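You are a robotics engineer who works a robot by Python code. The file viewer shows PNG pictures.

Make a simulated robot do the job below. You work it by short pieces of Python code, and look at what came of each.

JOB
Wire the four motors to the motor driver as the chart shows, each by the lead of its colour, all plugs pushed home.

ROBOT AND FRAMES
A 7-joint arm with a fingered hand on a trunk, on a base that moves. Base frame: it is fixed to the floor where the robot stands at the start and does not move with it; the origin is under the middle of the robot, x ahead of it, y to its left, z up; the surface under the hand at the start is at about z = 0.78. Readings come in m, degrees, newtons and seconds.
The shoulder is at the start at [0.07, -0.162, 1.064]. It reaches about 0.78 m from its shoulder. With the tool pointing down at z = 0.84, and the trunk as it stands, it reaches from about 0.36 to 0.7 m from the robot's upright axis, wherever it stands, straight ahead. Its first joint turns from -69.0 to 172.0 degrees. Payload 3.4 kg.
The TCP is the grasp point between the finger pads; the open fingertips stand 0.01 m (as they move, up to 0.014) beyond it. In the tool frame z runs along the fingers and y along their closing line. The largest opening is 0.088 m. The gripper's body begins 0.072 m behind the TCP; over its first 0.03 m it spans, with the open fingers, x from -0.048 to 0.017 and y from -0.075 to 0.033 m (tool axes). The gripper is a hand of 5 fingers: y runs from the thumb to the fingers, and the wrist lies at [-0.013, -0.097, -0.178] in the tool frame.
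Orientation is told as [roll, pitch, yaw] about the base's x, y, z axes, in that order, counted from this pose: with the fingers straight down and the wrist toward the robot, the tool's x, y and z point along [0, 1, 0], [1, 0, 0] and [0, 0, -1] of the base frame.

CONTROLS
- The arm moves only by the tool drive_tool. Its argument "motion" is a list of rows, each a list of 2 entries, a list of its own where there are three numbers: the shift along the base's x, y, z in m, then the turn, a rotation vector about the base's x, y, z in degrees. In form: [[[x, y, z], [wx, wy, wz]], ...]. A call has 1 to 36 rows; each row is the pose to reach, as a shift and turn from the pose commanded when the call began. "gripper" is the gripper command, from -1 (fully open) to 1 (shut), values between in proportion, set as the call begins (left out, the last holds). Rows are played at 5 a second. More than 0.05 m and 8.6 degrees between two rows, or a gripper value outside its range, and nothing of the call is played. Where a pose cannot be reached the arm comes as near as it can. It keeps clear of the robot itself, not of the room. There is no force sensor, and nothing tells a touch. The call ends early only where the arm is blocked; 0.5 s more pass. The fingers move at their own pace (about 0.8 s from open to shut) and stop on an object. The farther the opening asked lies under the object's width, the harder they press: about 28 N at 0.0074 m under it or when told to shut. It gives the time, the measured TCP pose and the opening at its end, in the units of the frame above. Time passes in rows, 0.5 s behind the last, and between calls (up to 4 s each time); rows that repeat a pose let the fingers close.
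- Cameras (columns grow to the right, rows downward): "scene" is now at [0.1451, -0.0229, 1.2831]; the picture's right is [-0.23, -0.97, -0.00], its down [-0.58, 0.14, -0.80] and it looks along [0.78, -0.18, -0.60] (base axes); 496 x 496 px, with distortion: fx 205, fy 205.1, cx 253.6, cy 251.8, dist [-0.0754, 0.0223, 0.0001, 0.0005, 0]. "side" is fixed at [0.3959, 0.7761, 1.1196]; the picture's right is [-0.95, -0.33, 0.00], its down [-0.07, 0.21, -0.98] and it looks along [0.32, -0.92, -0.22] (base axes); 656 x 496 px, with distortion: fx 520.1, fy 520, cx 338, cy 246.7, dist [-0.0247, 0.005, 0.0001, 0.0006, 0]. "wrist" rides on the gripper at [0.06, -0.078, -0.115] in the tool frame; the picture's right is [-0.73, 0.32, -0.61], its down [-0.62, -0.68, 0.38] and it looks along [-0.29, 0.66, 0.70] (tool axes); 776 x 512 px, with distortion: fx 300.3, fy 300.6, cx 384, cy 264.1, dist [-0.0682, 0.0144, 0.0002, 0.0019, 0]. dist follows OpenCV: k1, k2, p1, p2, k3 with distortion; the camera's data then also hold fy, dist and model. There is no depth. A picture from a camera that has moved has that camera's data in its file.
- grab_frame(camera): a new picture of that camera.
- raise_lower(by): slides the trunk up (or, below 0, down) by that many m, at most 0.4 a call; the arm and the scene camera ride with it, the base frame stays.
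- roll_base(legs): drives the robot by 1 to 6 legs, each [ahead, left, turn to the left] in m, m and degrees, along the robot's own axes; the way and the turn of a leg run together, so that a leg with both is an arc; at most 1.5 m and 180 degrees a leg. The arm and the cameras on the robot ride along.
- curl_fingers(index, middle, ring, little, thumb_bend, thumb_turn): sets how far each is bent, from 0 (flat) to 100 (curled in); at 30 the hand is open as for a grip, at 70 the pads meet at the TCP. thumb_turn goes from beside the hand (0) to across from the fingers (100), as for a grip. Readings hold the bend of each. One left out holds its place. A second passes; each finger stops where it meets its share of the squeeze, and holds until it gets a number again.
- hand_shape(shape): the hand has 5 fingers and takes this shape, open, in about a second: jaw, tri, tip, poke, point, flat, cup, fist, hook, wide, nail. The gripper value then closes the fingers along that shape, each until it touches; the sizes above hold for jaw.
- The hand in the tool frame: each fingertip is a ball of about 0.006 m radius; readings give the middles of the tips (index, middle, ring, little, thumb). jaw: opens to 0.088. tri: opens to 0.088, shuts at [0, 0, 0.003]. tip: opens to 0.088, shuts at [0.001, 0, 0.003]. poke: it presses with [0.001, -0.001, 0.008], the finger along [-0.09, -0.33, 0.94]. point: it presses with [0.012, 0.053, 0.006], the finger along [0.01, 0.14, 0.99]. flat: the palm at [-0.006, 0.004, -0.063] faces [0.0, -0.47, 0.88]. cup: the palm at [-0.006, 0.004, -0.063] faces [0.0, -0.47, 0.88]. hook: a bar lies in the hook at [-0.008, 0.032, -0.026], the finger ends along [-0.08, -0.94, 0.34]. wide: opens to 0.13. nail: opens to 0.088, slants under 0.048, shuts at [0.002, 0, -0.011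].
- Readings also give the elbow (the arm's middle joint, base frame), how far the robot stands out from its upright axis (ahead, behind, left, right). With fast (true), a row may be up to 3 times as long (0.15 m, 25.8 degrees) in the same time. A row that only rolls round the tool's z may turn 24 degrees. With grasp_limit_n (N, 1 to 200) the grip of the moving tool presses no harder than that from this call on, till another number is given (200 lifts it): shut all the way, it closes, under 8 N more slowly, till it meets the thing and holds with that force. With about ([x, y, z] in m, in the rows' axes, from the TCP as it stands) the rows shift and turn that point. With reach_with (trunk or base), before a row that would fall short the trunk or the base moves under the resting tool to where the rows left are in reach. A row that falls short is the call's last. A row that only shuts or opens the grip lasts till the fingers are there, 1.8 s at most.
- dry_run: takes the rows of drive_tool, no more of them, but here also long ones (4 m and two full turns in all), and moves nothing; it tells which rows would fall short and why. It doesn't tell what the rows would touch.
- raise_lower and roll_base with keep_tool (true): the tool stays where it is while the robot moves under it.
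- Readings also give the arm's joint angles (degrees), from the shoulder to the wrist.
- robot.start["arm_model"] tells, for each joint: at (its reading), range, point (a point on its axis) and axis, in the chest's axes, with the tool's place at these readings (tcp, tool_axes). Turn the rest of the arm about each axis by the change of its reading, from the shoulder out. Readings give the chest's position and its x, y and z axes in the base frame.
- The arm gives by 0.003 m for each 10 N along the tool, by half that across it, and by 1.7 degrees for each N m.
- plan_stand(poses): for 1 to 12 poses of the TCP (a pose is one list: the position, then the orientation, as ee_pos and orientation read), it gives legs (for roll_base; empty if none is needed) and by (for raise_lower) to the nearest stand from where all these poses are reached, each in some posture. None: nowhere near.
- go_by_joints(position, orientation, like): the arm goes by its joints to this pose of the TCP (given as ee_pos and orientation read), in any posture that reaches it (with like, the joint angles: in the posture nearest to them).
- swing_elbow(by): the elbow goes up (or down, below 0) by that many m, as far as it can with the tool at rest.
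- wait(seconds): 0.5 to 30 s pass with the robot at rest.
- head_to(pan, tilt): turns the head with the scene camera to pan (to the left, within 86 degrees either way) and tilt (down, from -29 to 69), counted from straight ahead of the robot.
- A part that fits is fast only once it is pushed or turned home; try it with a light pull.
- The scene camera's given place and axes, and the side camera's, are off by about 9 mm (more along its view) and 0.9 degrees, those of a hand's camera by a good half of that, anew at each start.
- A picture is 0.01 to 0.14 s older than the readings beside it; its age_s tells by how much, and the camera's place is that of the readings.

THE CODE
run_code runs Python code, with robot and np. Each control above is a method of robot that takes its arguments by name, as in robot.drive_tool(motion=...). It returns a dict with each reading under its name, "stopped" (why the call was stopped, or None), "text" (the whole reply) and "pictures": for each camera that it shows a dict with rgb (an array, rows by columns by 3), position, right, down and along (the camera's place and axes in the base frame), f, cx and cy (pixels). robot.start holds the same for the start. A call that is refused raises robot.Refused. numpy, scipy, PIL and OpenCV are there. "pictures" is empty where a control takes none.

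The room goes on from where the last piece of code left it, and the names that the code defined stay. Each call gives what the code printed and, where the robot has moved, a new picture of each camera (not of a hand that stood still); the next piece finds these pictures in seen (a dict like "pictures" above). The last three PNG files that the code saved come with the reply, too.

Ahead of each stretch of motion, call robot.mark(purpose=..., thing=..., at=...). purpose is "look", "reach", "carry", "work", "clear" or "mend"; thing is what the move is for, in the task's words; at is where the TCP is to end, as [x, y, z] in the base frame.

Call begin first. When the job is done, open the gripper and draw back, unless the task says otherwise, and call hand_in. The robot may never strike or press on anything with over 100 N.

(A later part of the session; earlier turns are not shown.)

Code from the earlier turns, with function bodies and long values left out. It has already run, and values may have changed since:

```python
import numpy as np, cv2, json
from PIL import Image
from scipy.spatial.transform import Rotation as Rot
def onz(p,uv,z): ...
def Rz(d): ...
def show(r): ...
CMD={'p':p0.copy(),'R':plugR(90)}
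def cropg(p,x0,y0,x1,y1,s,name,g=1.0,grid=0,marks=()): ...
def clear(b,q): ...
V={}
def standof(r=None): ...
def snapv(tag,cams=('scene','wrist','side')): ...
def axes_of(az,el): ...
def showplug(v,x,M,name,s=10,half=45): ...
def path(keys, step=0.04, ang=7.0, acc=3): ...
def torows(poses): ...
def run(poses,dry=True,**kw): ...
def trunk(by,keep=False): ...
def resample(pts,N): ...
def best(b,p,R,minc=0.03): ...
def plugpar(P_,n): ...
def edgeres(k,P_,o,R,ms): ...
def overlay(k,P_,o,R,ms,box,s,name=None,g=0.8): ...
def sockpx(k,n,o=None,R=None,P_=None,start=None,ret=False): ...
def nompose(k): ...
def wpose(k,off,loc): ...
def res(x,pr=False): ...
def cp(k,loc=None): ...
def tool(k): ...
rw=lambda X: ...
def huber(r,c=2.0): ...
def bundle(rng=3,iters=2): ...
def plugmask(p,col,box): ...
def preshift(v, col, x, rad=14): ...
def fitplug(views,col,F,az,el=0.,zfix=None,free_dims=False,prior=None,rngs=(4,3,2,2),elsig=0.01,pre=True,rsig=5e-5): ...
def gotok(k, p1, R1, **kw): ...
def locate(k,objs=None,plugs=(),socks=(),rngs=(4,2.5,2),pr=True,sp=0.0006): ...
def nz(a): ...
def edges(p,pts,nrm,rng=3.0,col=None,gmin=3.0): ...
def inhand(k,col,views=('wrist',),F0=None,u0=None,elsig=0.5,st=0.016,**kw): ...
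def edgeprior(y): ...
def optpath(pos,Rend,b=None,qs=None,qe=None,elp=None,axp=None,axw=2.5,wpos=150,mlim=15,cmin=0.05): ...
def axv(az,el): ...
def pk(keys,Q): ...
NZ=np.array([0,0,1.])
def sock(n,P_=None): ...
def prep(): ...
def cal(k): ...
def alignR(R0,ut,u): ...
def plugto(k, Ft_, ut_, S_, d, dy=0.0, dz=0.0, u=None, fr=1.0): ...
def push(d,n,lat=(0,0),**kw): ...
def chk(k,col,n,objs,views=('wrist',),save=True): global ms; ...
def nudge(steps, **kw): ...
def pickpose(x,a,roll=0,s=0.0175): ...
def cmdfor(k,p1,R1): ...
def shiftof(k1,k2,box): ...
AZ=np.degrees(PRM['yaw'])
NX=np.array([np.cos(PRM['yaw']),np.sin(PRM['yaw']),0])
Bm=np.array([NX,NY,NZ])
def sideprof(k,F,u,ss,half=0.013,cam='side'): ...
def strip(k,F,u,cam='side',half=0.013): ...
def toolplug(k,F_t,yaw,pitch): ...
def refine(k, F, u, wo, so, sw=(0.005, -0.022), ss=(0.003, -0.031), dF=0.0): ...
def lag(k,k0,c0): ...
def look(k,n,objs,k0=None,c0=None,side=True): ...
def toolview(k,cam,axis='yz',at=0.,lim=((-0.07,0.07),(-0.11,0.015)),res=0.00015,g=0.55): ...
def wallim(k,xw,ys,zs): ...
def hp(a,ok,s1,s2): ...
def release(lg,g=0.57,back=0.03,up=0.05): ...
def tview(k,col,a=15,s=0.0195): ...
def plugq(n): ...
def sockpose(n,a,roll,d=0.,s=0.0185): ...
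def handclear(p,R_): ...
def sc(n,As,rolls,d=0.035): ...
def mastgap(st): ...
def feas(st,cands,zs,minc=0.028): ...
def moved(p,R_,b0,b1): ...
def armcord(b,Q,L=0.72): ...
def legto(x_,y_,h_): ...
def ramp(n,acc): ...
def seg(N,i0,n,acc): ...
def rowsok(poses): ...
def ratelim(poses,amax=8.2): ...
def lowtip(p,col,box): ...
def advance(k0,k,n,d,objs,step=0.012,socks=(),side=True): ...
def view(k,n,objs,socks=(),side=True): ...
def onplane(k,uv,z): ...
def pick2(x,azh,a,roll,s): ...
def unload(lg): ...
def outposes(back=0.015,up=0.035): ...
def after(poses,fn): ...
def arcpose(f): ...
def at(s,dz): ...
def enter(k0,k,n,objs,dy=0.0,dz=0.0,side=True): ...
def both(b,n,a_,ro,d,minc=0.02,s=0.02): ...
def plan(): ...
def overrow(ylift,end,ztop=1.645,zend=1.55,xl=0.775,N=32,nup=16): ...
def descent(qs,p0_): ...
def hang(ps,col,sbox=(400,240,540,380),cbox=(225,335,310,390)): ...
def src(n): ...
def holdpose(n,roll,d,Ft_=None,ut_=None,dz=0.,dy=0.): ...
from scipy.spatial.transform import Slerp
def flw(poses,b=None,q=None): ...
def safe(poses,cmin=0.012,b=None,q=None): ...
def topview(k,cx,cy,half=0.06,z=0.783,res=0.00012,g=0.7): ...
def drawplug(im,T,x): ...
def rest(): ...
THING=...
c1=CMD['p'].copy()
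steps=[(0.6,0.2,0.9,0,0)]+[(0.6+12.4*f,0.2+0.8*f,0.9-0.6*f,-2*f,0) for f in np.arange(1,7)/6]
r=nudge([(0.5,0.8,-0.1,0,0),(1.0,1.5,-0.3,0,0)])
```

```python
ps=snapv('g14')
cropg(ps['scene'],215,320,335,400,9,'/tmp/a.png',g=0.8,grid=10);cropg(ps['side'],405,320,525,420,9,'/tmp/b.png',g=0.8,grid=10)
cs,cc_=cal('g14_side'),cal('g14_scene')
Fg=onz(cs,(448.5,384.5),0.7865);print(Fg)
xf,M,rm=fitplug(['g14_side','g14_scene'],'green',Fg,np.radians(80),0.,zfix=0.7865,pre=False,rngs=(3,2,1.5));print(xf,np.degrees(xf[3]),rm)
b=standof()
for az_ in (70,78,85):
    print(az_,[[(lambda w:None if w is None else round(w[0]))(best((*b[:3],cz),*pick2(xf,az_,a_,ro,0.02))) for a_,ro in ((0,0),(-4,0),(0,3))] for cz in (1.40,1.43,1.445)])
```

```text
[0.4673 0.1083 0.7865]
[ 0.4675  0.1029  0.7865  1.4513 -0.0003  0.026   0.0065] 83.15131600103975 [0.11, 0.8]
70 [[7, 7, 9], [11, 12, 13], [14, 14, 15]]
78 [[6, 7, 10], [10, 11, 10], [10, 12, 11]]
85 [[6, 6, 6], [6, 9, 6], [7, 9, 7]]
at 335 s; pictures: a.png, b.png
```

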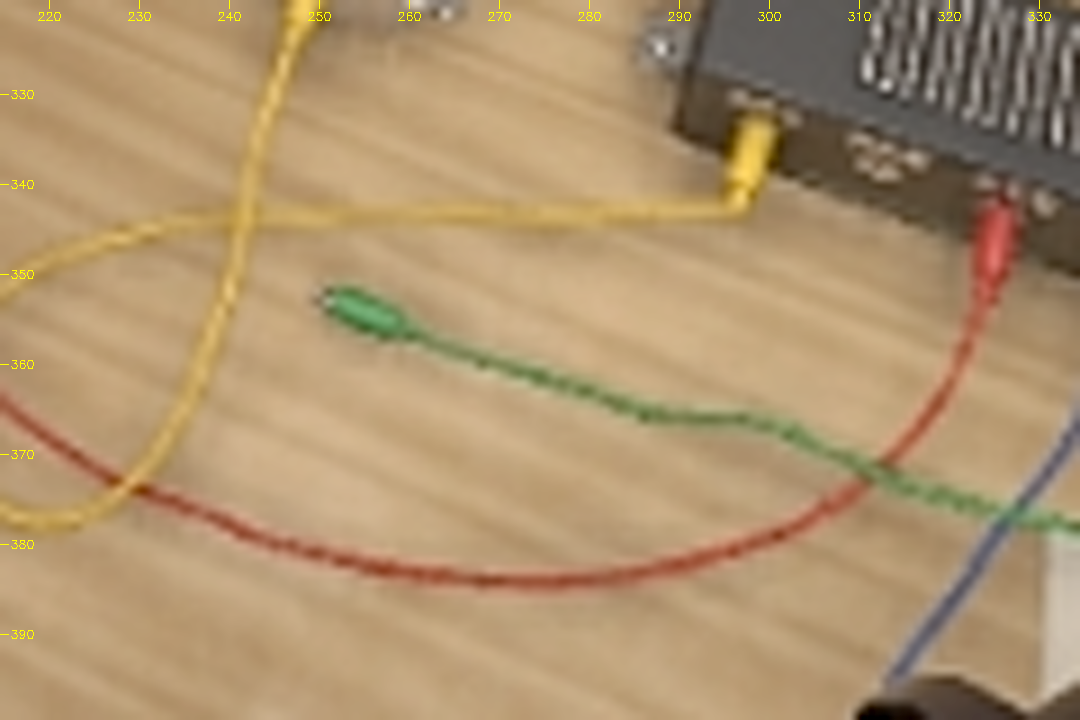

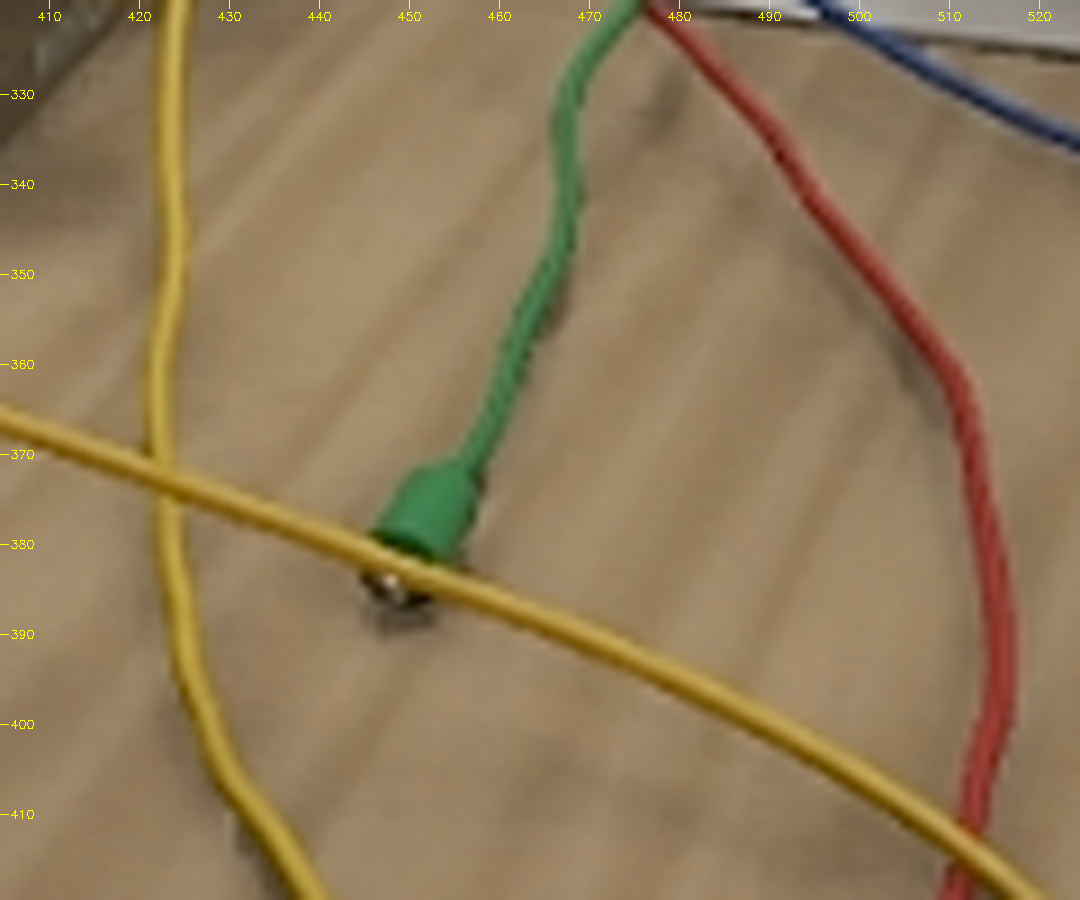

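```python
r=unload((5.8,2.4,-0.6))
po=outposes(back=0.012,up=0.04)
po=po+[(po[-1][0]+NZ*0.012,po[-1][1])]
if safe(po,0.01):
    r=run(po,gripper=0.5);show(r)
    snapv('h0');ms=locate('h0',('CL','EL'))
    r=trunk(0.082);show(r)
    snapv('h1');ms=locate('h1',('EL','CL'))
    Image.fromarray(np.vstack([strip('h0',sock('CL'),NX,'wrist'),strip('h1',sock('CL'),NX,'wrist'),strip('h1',sock('CL'),NX)])).save('/tmp/a.png')
```

```text
chart clearance (0.022, 'hand') 0 end q [ -14.   79.  -81.   69. -120.   33.  -23.] min margin 44 err 0.05
stopped None
time_s 337.8
ee_pos [0.4862, -0.5216, 0.8505]
orientation [-10.2, -4.6, -92.7]
gripper_width 0.0223
bend [71.0, 93.0, 95.0, 96.0, 50.0, 100.0]
fingertips [[0.0023, 0.0166, -0.0105], [-0.0072, -0.0028, -0.0401], [-0.0218, -0.0054, -0.0472], [-0.0314, -0.0071, -0.0516], [0.0012, -0.0185, -0.0112]]
joint angles [-14.4, 79.0, -80.8, 69.1, -119.6, 32.7, -24.0]
elbow [0.4815, -0.3339, 1.2725]
robot x, y, heading [0.1446, -0.0202, 40.1]
chest position [0.148, -0.0219, 1.3576]
locate h0_wrist [ 0.66 -1.24 -0.02] [-0.01  0.07  0.04] sd [0.14 0.16 0.14] n 173 med 0.36
stopped None
time_s 339.5
ee_pos [0.4862, -0.5232, 0.9331]
orientation [-10.2, -4.5, -92.7]
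gripper_width 0.0225
bend [71.0, 93.0, 95.0, 96.0, 50.0, 100.0]
fingertips [[0.0023, 0.0166, -0.0105], [-0.0072, -0.0028, -0.0401], [-0.0208, -0.0061, -0.0453], [-0.0314, -0.0071, -0.0516], [0.0012, -0.0185, -0.0112]]
joint angles [-12.2, 78.8, -83.5, 68.7, -119.1, 32.3, -23.9]
elbow [0.4844, -0.3334, 1.3569]
robot x, y, heading [0.1446, -0.0201, 40.1]
chest position [0.1478, -0.0219, 1.4416]
locate h1_wrist [-0.36 -0.02  0.57] [0.03 0.05 0.02] sd [0.2  0.23 0.19] n 170 med 0.44
at 339 s; pictures: scene, wrist, side, a.png
```

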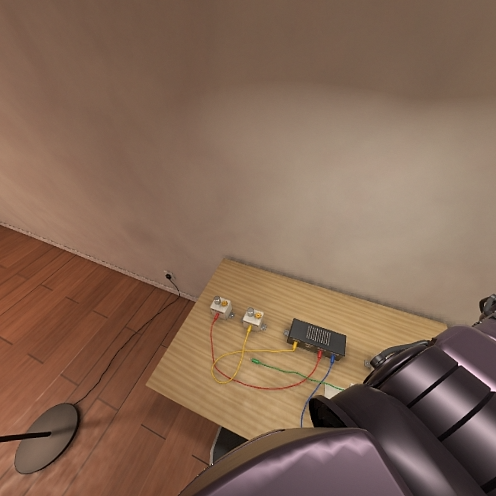

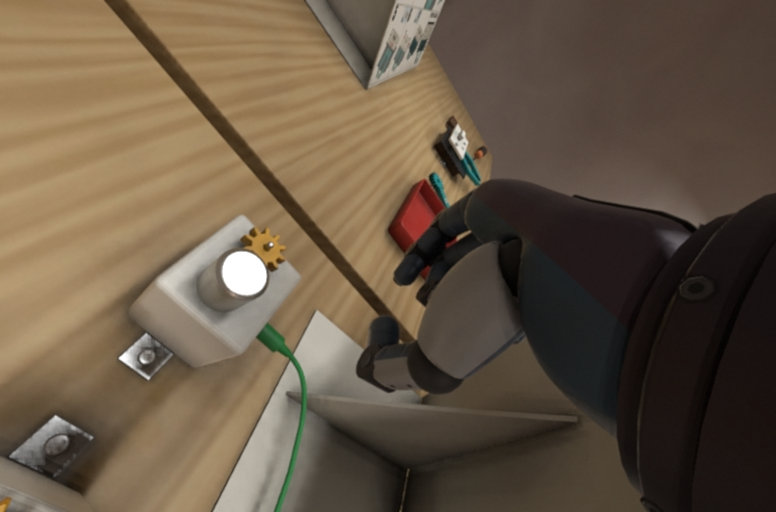

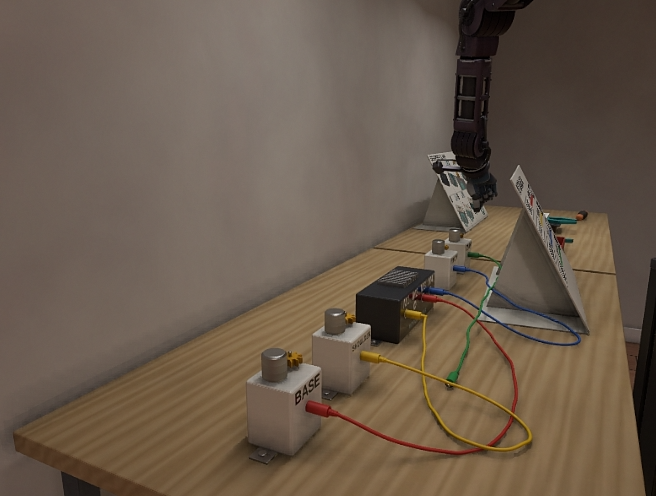

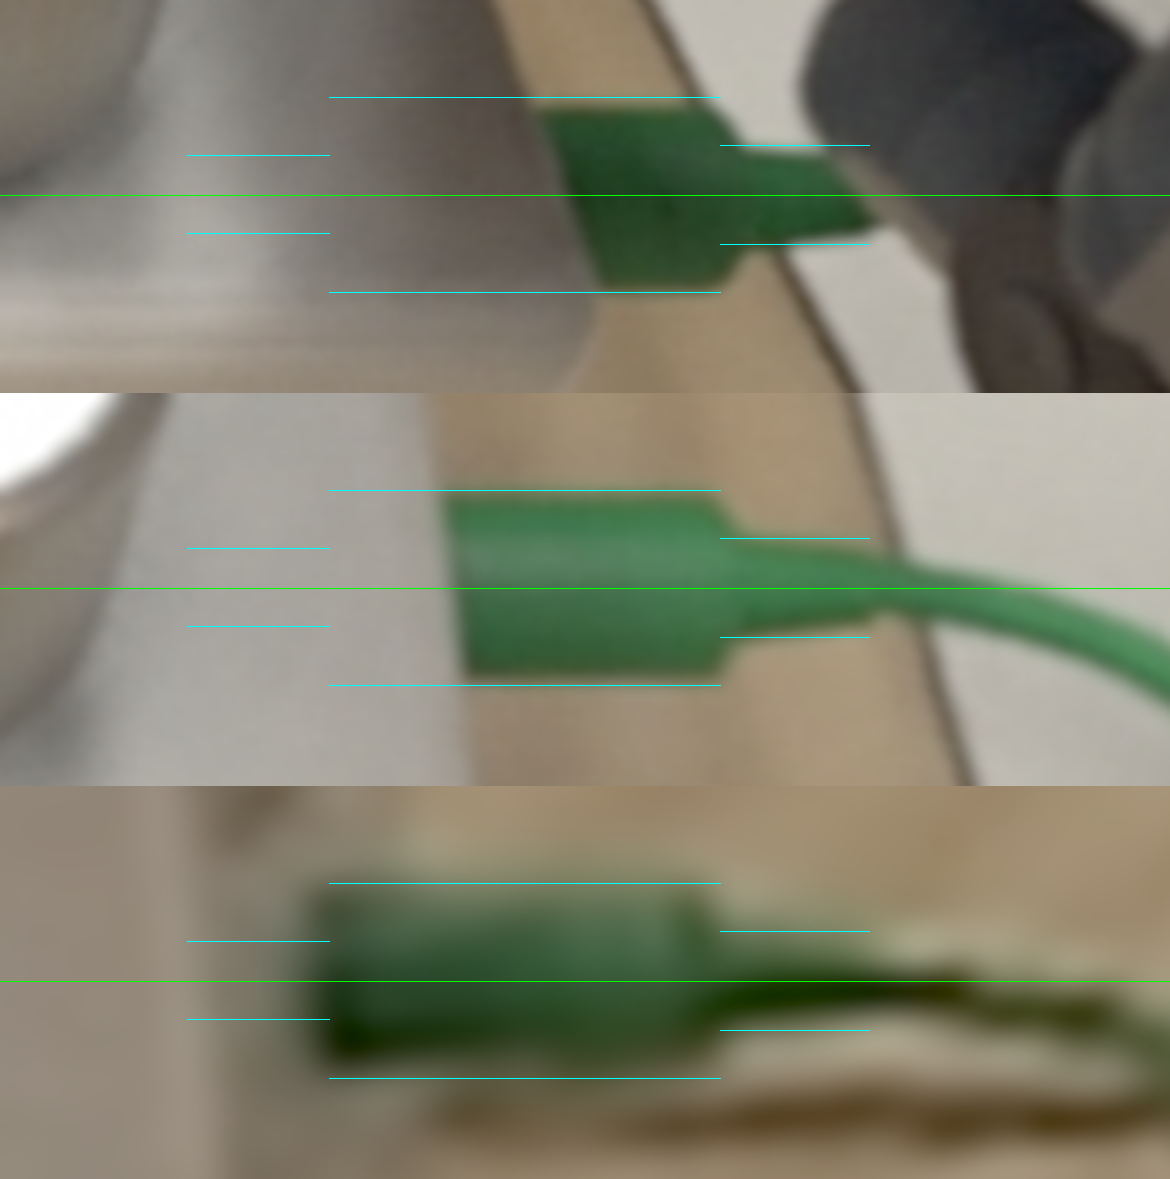

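```python
b=standof();xf[1]+=0.002
ph,Rh=pick2(xf,76,-1,3,0.02);ph=ph+NZ*0.03
pos=resample([(0.505,-0.44,0.945),(0.52,-0.31,0.955),(0.52,-0.17,0.945),(0.505,-0.05,0.915),(0.48,0.045,0.862),ph],10)
keys,Q=optpath(pos,Rh,b=b,wpos=300,cmin=0.05);pk(keys,Q)
poses=path(keys,step=0.043,ang=7.5,acc=3);print(len(poses),rowsok(poses))
if safe(poses,0.025):
    robot.mark(purpose='reach',thing=THING,at=[float(v) for v in ph-NZ*0.031])
    r=run(poses);show(r)
    ps=snapv('h2');ms=locate('h2',('SH','DRV','BASE'))
    xh,M,rm=fitplug(['h2_wrist'],'green',xf[:3],xf[3],0.,zfix=0.7865);print(xh,np.degrees(xh[3]),rm);showplug('h2_wrist',xh,M[0],'/tmp/a.png',s=6,half=60)
```

```text
[ 0.502 -0.457  0.943] [  -2.   83.  -87.   81. -119.   39.  -24.] az,el [-8. -2.]
[ 0.513 -0.392  0.95 ] [   9.   86.  -90.   91. -119.   44.  -23.] az,el [-7. -4.]
[ 0.52  -0.327  0.955] [  19.   86.  -93.   99. -120.   49.  -23.] az,el [-4. -5.]
[ 0.52  -0.261  0.953] [  28.   84.  -97.  104. -122.   54.  -22.] az,el [ 1. -6.]
[ 0.52  -0.194  0.948] [  37.   78. -102.  107. -124.   57.  -21.] az,el [ 7. -6.]
[ 0.518 -0.129  0.938] [  44.   70. -107.  108. -127.   60.  -20.] az,el [16. -5.]
[ 0.508 -0.066  0.92 ] [  49.   59. -112.  106. -131.   63.  -19.] az,el [27. -4.]
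[ 0.495 -0.005  0.896] [  52.   45. -118.  101. -136.   65.  -18.] az,el [39. -1.]
[0.479 0.048 0.858] [  51.   29. -125.   90. -142.   67.  -16.] az,el [53.  4.]
[0.465 0.083 0.805] [  44.   11. -135.   71. -151.   71.  -14.] az,el [70.  8.]
20 (np.float64(0.042285209273705604), np.float64(7.3771321661322))
chart clearance (0.046, 'hand') 0 end q [  35.   18. -114.   71. -164.   76.  -27.] min margin 0 err 0.05
stopped None
time_s 344.6
ee_pos [0.4682, 0.0812, 0.8073]
orientation [-1.0, 2.9, -14.4]
gripper_width 0.0225
bend [71.0, 93.0, 95.0, 96.0, 50.0, 100.0]
fingertips [[0.0023, 0.0166, -0.0105], [-0.0072, -0.0028, -0.0401], [-0.0208, -0.0061, -0.0453], [-0.0314, -0.0071, -0.0516], [0.0012, -0.0185, -0.0112]]
joint angles [40.4, 15.7, -125.1, 71.8, -157.4, 73.8, -20.3]
elbow [0.4834, -0.0279, 1.1965]
robot x, y, heading [0.1446, -0.0201, 40.1]
chest position [0.1478, -0.0195, 1.4399]
locate h2_wrist [ 0.72 -0.02 -1.18] [0.   0.03 0.01] sd [0.23 0.19 0.24] n 128 med 0.38
[0.4668 0.1041 0.7865 1.4642 0.0011 0.026  0.0065] 83.89384651553715 [0.29]
at 345 s; pictures: scene, wrist, side, a.png
```

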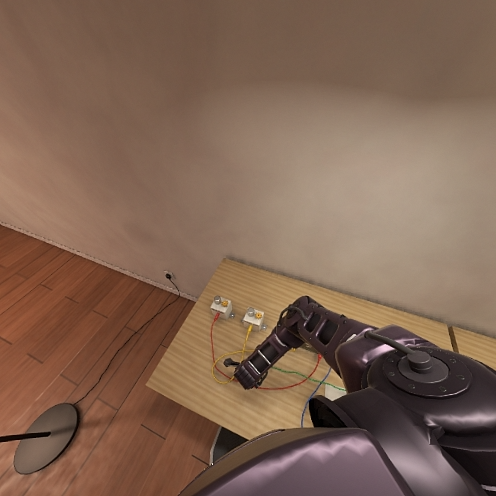

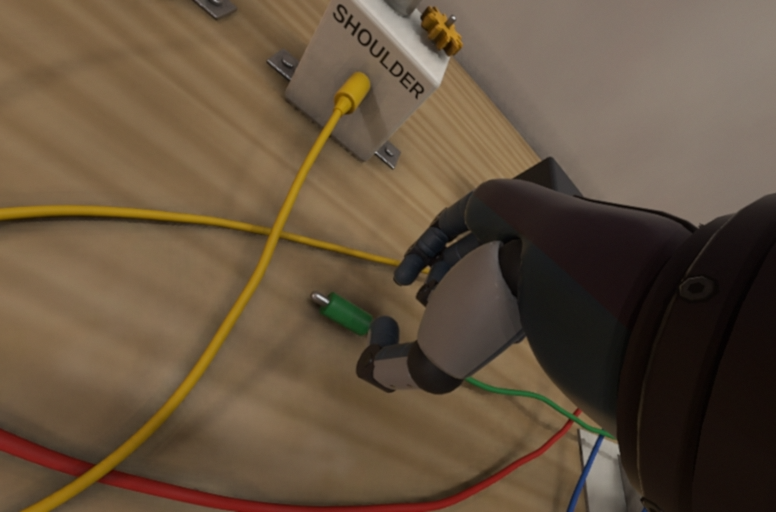

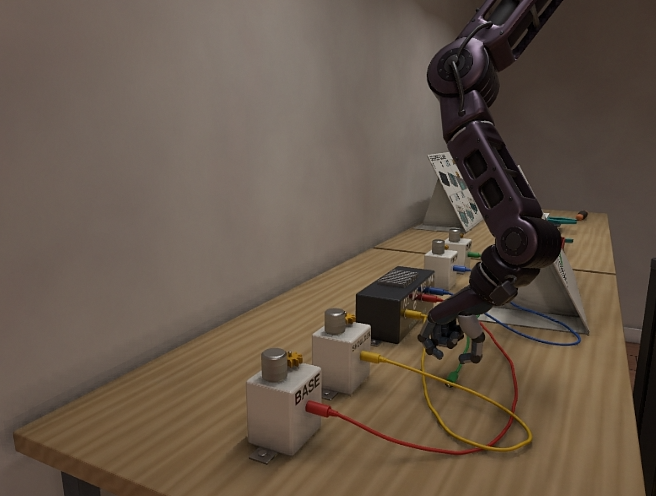

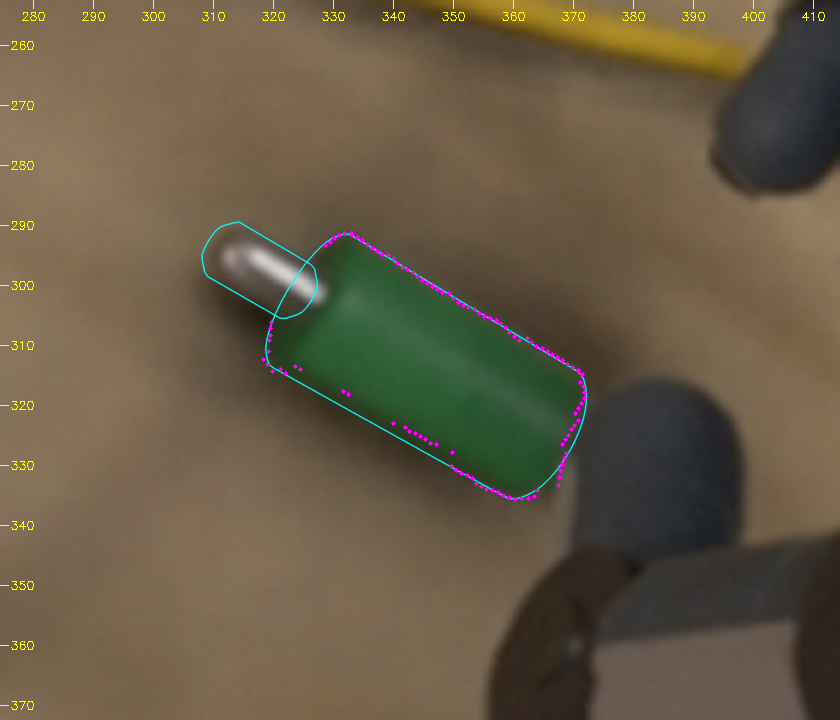

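```python
pg,Rg=pick2(xh,80,0.5,-0.5,0.0215);pg=pg-NZ*0.0016
pc,Rc=cmdfor('h2',pg,Rg);S=Slerp([0,1],Rot.from_matrix([CMD['R'],Rc]));p1=CMD['p'].copy()
poses=[(np.r_[(p1+(pc-p1)*f)[:2],pc[2]+d],S(f).as_matrix()) for d,f in ((0.027,0.4),(0.019,0.85),(0.011,1),(0.004,1),(0.0,1))]
safe(poses);t_=robot.dry_run(motion=torows(poses))['text'];print(t_[:300])
if t_.startswith('every row'):
    r=run(poses,dry=False);show(r)
    snapv('h3');ms=locate('h3',('SH','DRV','BASE'))
    xh2,M,rm=fitplug(['h3_wrist'],'green',xh[:3],xh[3],0.,zfix=0.7865);print(xh2,np.degrees(xh2[3]),rm);showplug('h3_wrist',xh2,M[0],'/tmp/a.png',s=6,half=70)
    t,Rt=tool('h3');ub=axes_of(xh2[3],0)[0];nb=np.cross(NZ,ub)
    for i in (0,4): P=t+Rt@np.array(r['fingertips'][i]);print((P-xh2[:3])@np.array([ub,nb,NZ]).T*1000)
```

```text
chart clearance (0.149, 'fore') 4 end q [  35.    9. -129.   58. -161.   69.  -18.] min margin 3 err 0.0
every row is in reach
fingertips at the last pose, as now bent (base frame): [[0.482, 0.079, 0.783], [0.46, 0.074, 0.813], [0.455, 0.06, 0.819], [0.452, 0.051, 0.825], [0.447, 0.084, 0.784]]
stopped None
time_s 346.0
ee_pos [0.4657, 0.079, 0.7758]
orientation [0.8, -0.5, -9.8]
gripper_width 0.0228
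bend [71.0, 93.0, 95.0, 96.0, 50.0, 100.0]
fingertips [[0.0024, 0.017, -0.0112], [-0.0072, -0.0028, -0.0401], [-0.0208, -0.0061, -0.0453], [-0.0314, -0.0071, -0.0516], [0.0014, -0.0181, -0.0122]]
joint angles [34.8, 10.6, -127.7, 59.1, -162.9, 69.1, -19.1]
elbow [0.4492, -0.0208, 1.1769]
robot x, y, heading [0.1446, -0.0202, 40.1]
chest position [0.147, -0.0198, 1.4406]
locate h3_wrist [-0.57 -0.34 -0.03] [-0.06  0.04 -0.  ] sd [0.25 0.19 0.25] n 107 med 0.37
[0.4667 0.1038 0.7865 1.458  0.0016 0.026  0.0065] 83.53810927402559 [0.15]
[-23.5061 -17.6283  -0.2364]
[-22.4682  17.4785   0.4299]
at 346 s; pictures: scene, wrist, side, a.png
```

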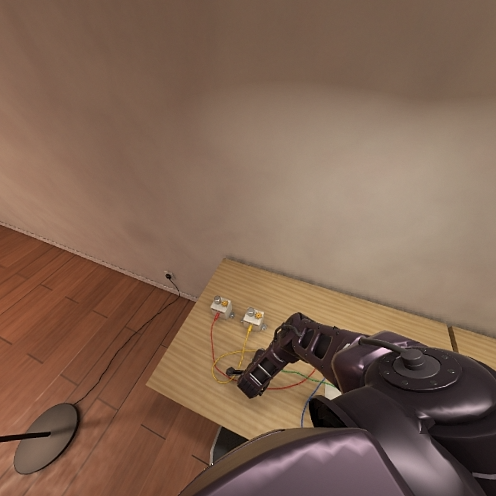

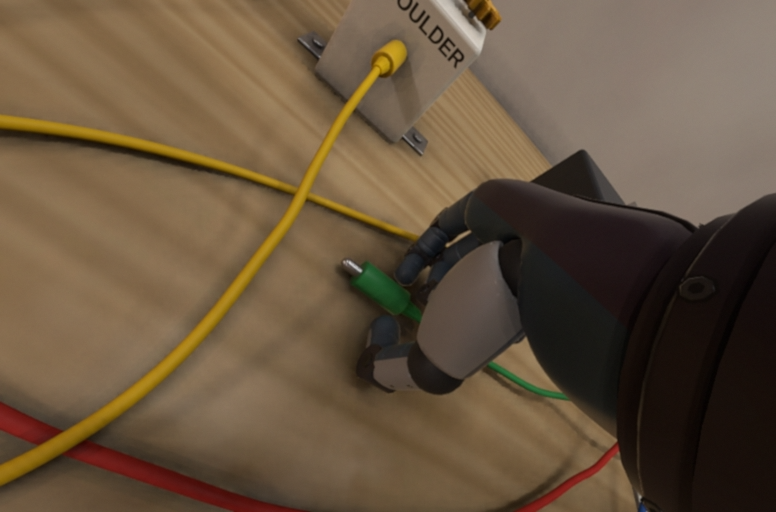

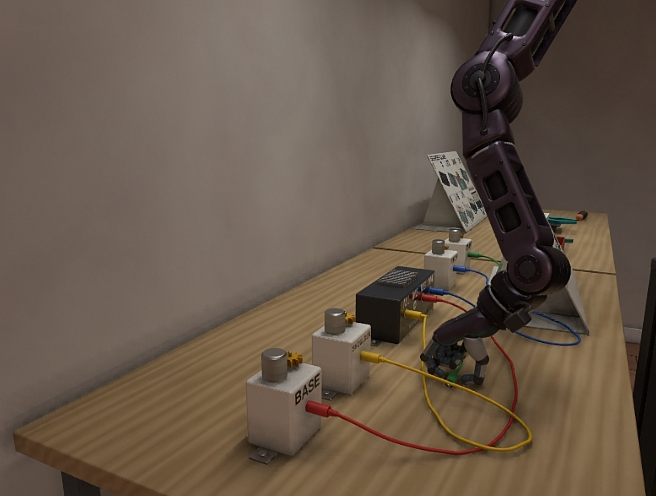

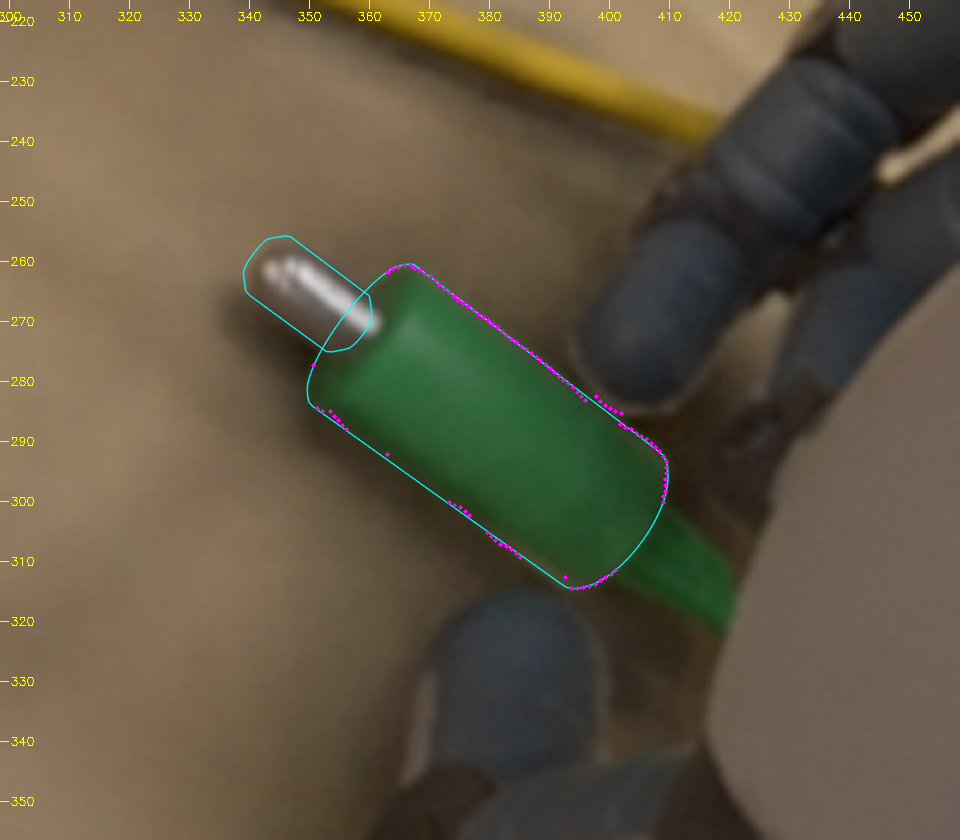

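```python
p1=CMD['p'].copy();R1=CMD['R'].copy();d=ub*0.0017-NZ*0.0002
r=run([(p1+d*f,R1) for f in (0.7,1.0,1.0,1.0,1.0)],gripper=1,grasp_limit_n=5);print(r['gripper_width'],r['fingertips'][0],r['fingertips'][4])
if r['gripper_width']>0.006:
    robot.mark(purpose='carry',thing=THING,at=[float(v) for v in sockpose('M2',0,4,0,0.021)[0]])
    p1=CMD['p'].copy()
    poses=[(p1+NZ*z-ub*s,Rz(-e)@Rot.from_rotvec(ub*e*0.4,degrees=True).as_matrix()@R1) for z,s,e in ((0.004,0,0),(0.011,0.0005,0),(0.019,0.002,1),(0.027,0.005,3),(0.036,0.009,6),(0.044,0.014,9))]
    r=run(poses,grasp_limit_n=11);show(r)
snapv('h4');ms=locate('h4',('SH','DRV','BASE'))
x,M,F_,u_=inhand('h4','green',('wrist','side'),(0.0235,0,-0.012),(1,-0.04,0),elsig=0.05);showplug('h4_wrist',x,M[0],'/tmp/a.png',s=6,half=70)
```

```text
0.0116 [0.0032, 0.0087, -0.0127] [0.0022, -0.0115, -0.013]
stopped None
time_s 349.0
ee_pos [0.4636, 0.0669, 0.8164]
orientation [0.5, 2.9, -18.5]
gripper_width 0.0078
bend [74.0, 100.0, 100.0, 100.0, 50.0, 100.0]
fingertips [[0.0035, 0.0078, -0.0108], [-0.0068, -0.0019, -0.0506], [-0.0208, -0.0042, -0.0552], [-0.0309, -0.005, -0.0591], [0.0024, -0.0118, -0.0116]]
joint angles [42.1, 17.2, -127.7, 77.5, -156.1, 76.5, -13.0]
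elbow [0.4933, -0.0294, 1.2023]
robot x, y, heading [0.1446, -0.0202, 40.1]
chest position [0.1485, -0.0202, 1.4397]
locate h4_wrist [-1.22 -0.22  0.19] [-0.04  0.04 -0.  ] sd [0.22 0.18 0.24] n 150 med 0.43
h4 ('wrist', 'side') F [0.4681 0.0867 0.8261] az,el [78.4 -0.3] | tool F [ 0.0201 -0.0014 -0.0092] yaw,pitch [-6.9  1.1] pinch at 0.0177 [ 0.0007 -0.0095] [0.12, 0.16] r 0.00653
at 349 s; pictures: scene, wrist, side, a.png
```

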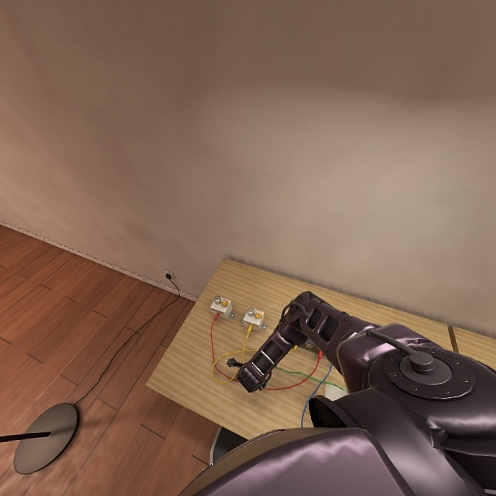

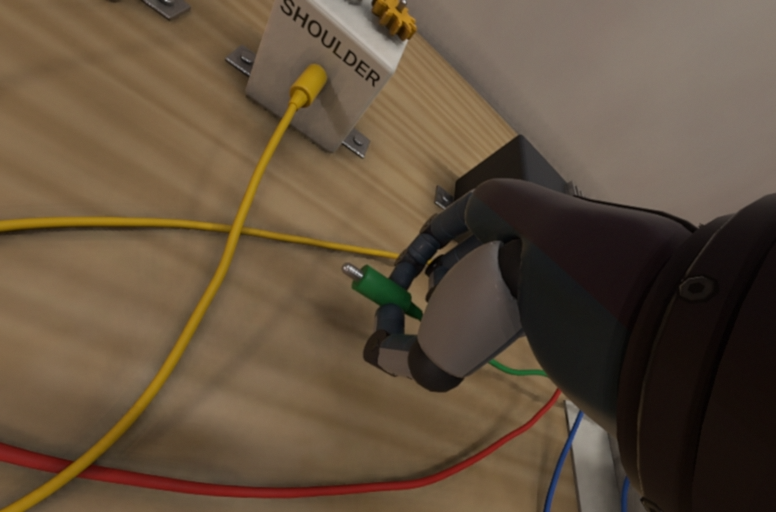

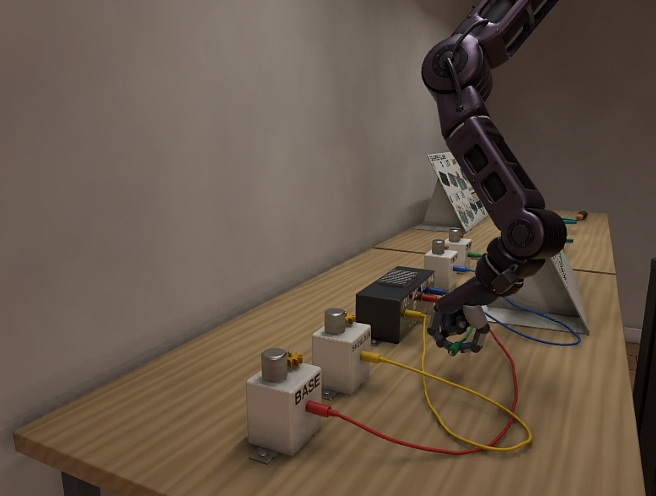

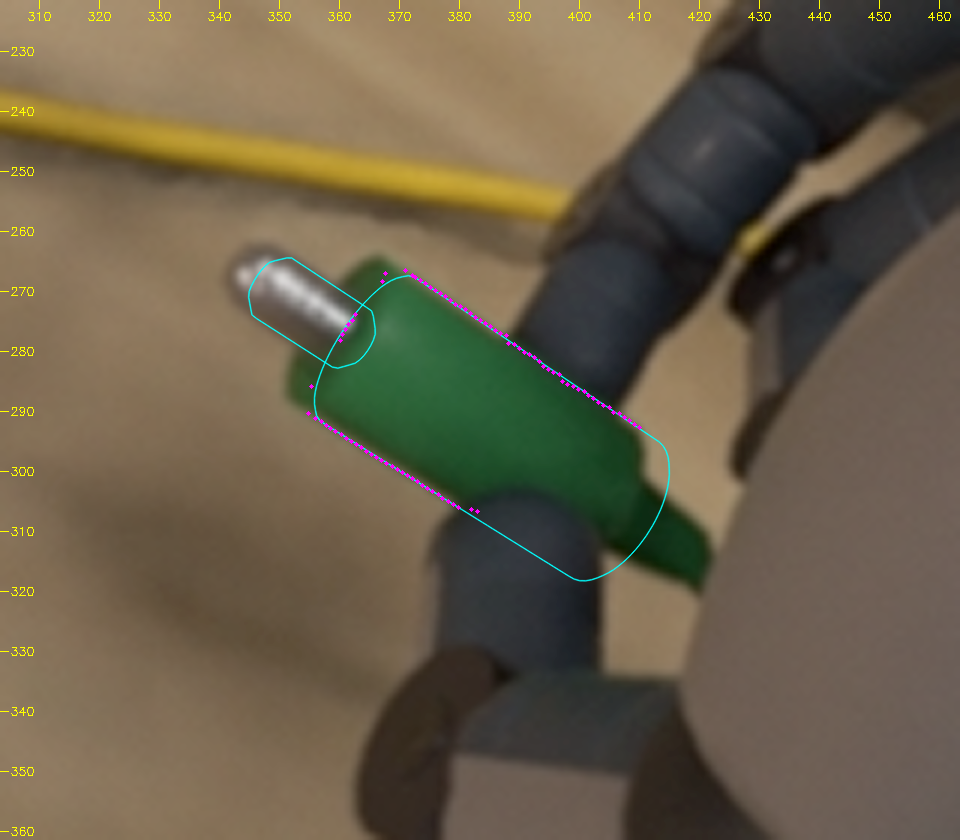

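```python
x,M,F_,u_=inhand('h4','green',('wrist',),(0.0232,-0.003,-0.0112),(1,-0.12,0.01),elsig=0.03,pre=False,rngs=(3,2,2));showplug('h4_wrist',x,M[0],'/tmp/c.png',s=5,half=60)
Ft,UP=F_,u_
b=standof()
kE=cmdfor('h4',*holdpose('M2',5,0.028));kA=cmdfor('h4',*holdpose('M2',5,0.028,dz=0.024,dy=0.003))
pos=resample([(0.463,0.035,0.845),(0.472,-0.01,0.858),(0.49,-0.06,0.855),kA[0]],7)
keys,Q=optpath(pos,kA[1],b=b,wpos=400,cmin=0.04,elp=np.zeros(7),axp=axv(np.linspace(65,AZ,7),np.zeros(7)),axw=3);pk(keys,Q)
poses=path(keys+[kE],step=0.022,ang=6.5,acc=3);print(len(poses),rowsok(poses))
if 0.021<Ft[0]<0.026 and safe(poses,0.025):
    robot.mark(purpose='carry',thing=THING,at=[float(v) for v in kE[0]])
    r=run(poses);show(r)
    F,u=view('h5','M2',('DRV','EL'))
    cropg(V['h5_side'],380,180,600,400,5,'/tmp/b.png',g=0.8)
```

```text
h4 ('wrist',) F [0.4679 0.0898 0.8274] az,el [78.7  0.1] | tool F [ 0.023  -0.0027 -0.0104] yaw,pitch [-7.2  0.6] pinch at 0.0207 [-0.0001 -0.0106] [0.08] r 0.00649
[0.461 0.052 0.834] [  47.   25. -127.   87. -148.   68.   -7.] az,el [66.  1.]
[0.464 0.031 0.847] [  49.   31. -126.   91. -142.   64.   -1.] az,el [53. -1.]
[0.468 0.007 0.855] [  50.   35. -124.   93. -136.   63.    4.] az,el [41. -3.]
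[ 0.474 -0.017  0.858] [  49.   38. -123.   93. -130.   64.   10.] az,el [29. -4.]
[ 0.482 -0.042  0.857] [  48.   40. -122.   91. -124.   64.   15.] az,el [17. -5.]
[ 0.492 -0.064  0.853] [  47.   41. -120.   87. -119.   64.   19.] az,el [ 5. -3.]
[ 0.503 -0.082  0.839] [  44.   40. -118.   80. -114.   63.   24.] az,el [-7. -0.]
18 (np.float64(0.016031228030891752), np.float64(6.357065837477293))
chart clearance (0.105, 'fore') 17 end q [  33.   39. -103.   73. -120.   66.   17.] min margin 5 err 0.01
stopped None
time_s 353.1
ee_pos [0.5062, -0.0877, 0.8153]
orientation [-0.1, 5.1, -103.8]
gripper_width 0.0078
bend [74.0, 100.0, 100.0, 100.0, 50.0, 100.0]
fingertips [[0.0035, 0.0078, -0.0108], [-0.0068, -0.0019, -0.0506], [-0.0208, -0.0042, -0.0552], [-0.0309, -0.005, -0.0591], [0.0028, -0.0116, -0.0124]]
joint angles [35.4, 39.4, -106.3, 72.7, -118.8, 64.9, 17.3]
elbow [0.5259, -0.1416, 1.2263]
robot x, y, heading [0.1446, -0.0202, 40.1]
chest position [0.1484, -0.0199, 1.44]
locate h5_wrist [0.47 0.32 0.19] [ 0.04 -0.07 -0.04] sd [0.11 0.1  0.11] n 79 med 0.41
rel [-27.5   0.1   0.7] az,el [-6.6 -0. ]
at 353 s; pictures: scene, wrist, side, c.png, a.png, b.png
```

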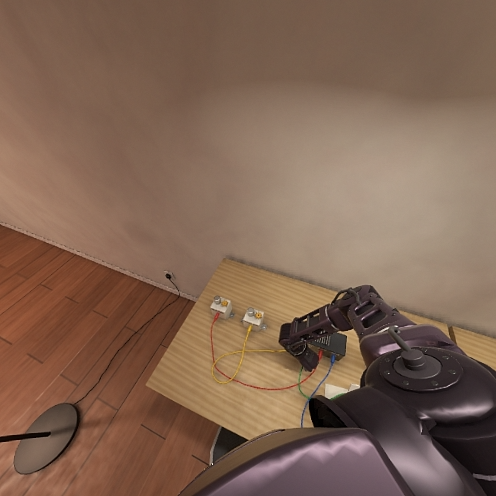

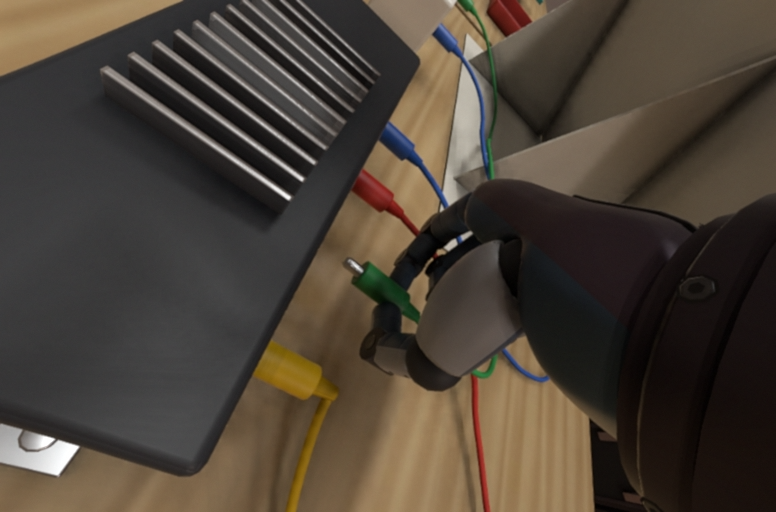

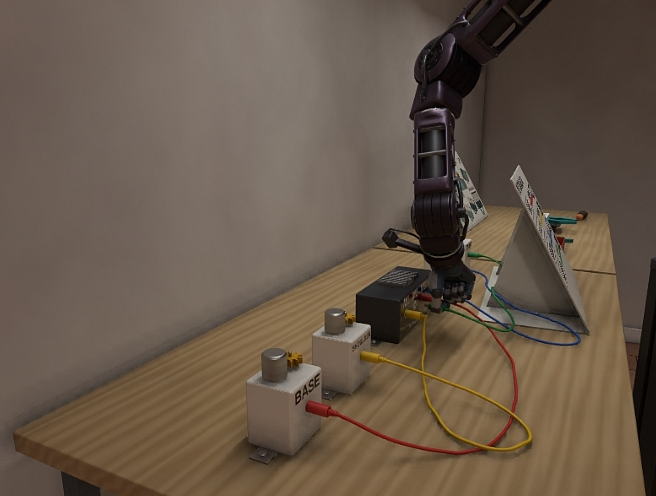

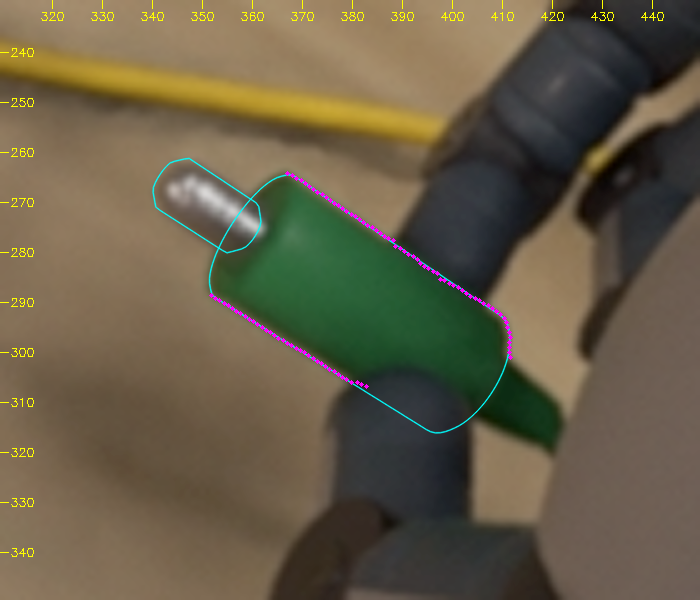

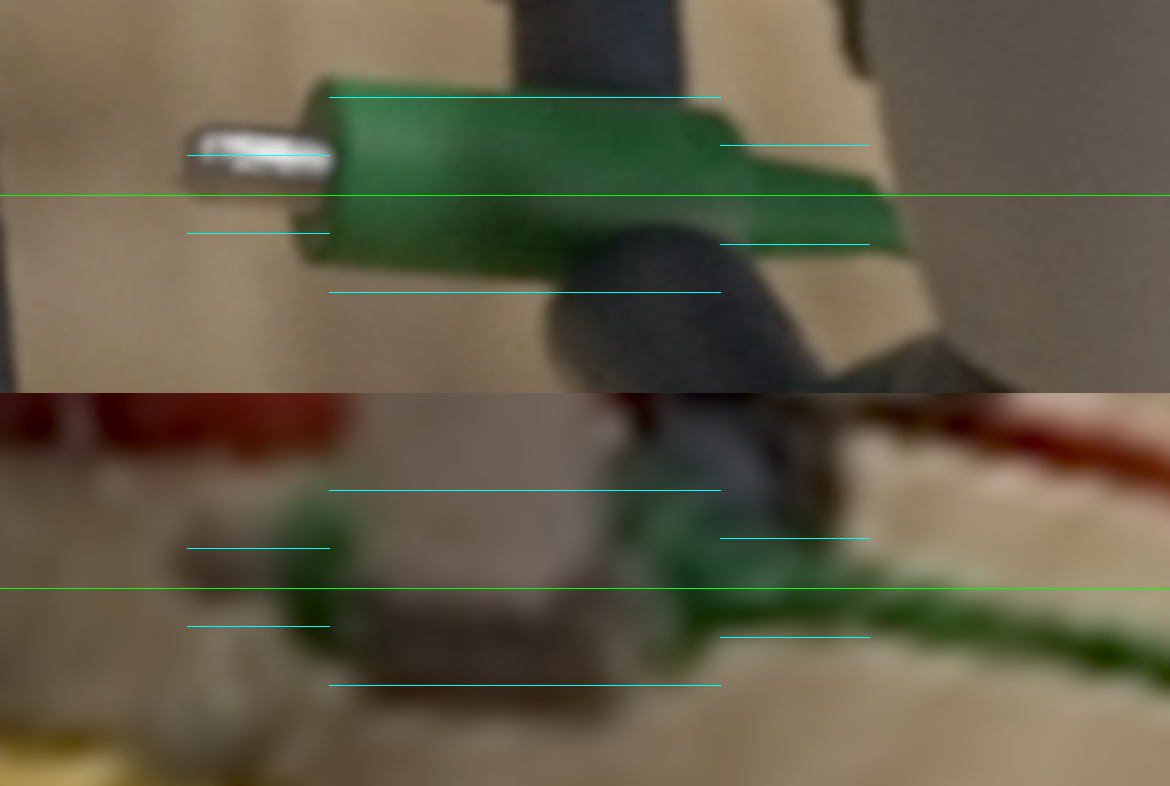

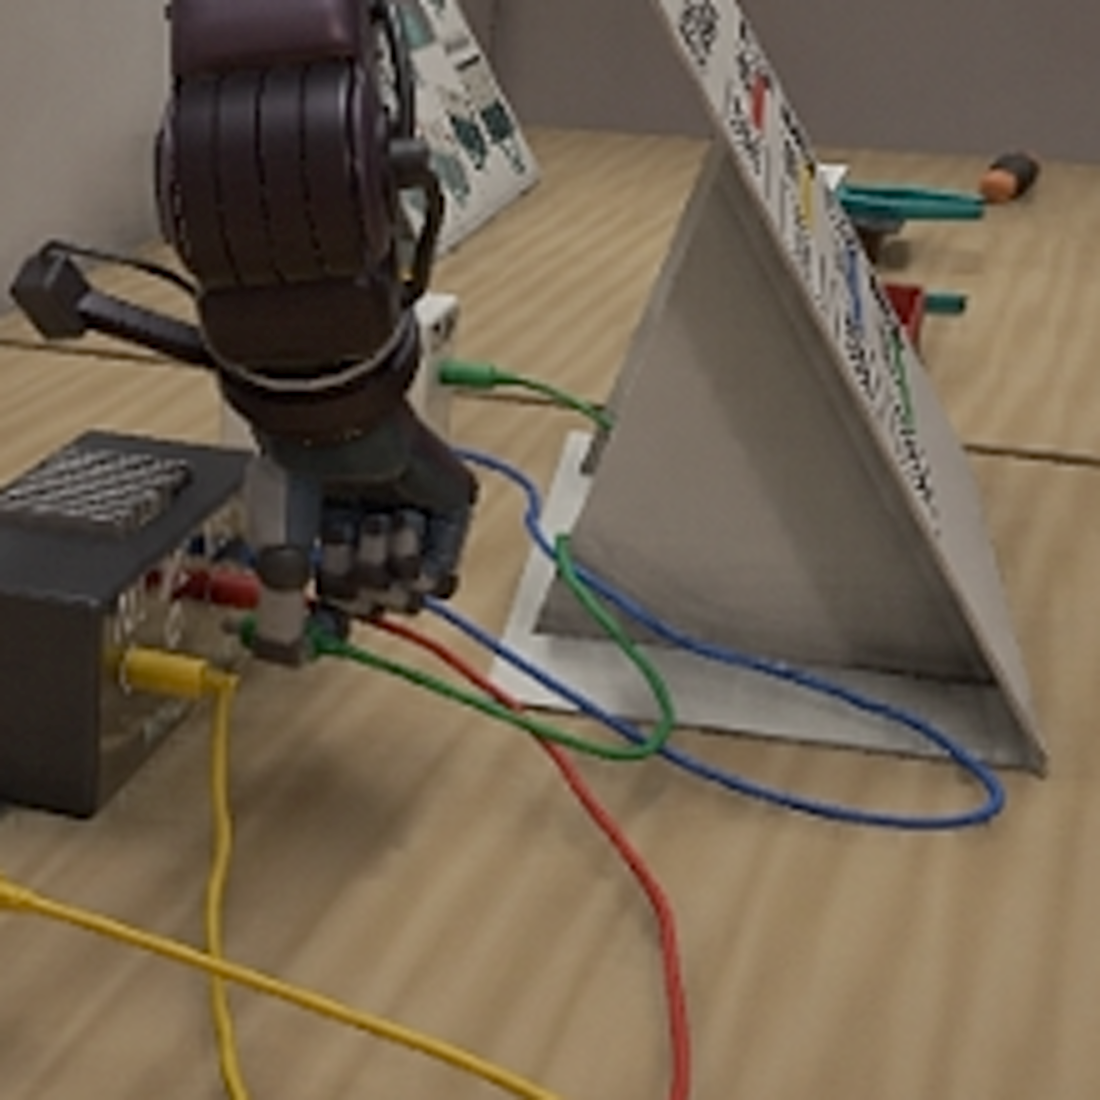

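```python
F2,u2,Ft2,UP2=refine('h5',F,u,(2.2,-0.1),(1.35,0.2),dF=1.0);print(Ft2,(Bm@(F2-sock('M2'))*1000).round(1))
Image.fromarray(np.vstack([strip('h5',F2,u2,'wrist'),strip('h5',F2,u2)])).save('/tmp/a.png')
Image.fromarray(np.vstack([strip('h5',sock(n),NX,'wrist') for n in ('M1','M3','M4')])).save('/tmp/b.png')
```

```text
az,el [-12.2   0. ] yaw,pitch [-1.6  0.1] pinch 0.0217 [-0.0007 -0.0113]
[ 0.0242 -0.0013 -0.0113] [-26.5  -1.6   1.4]
at 353 s; pictures: a.png, b.png
```

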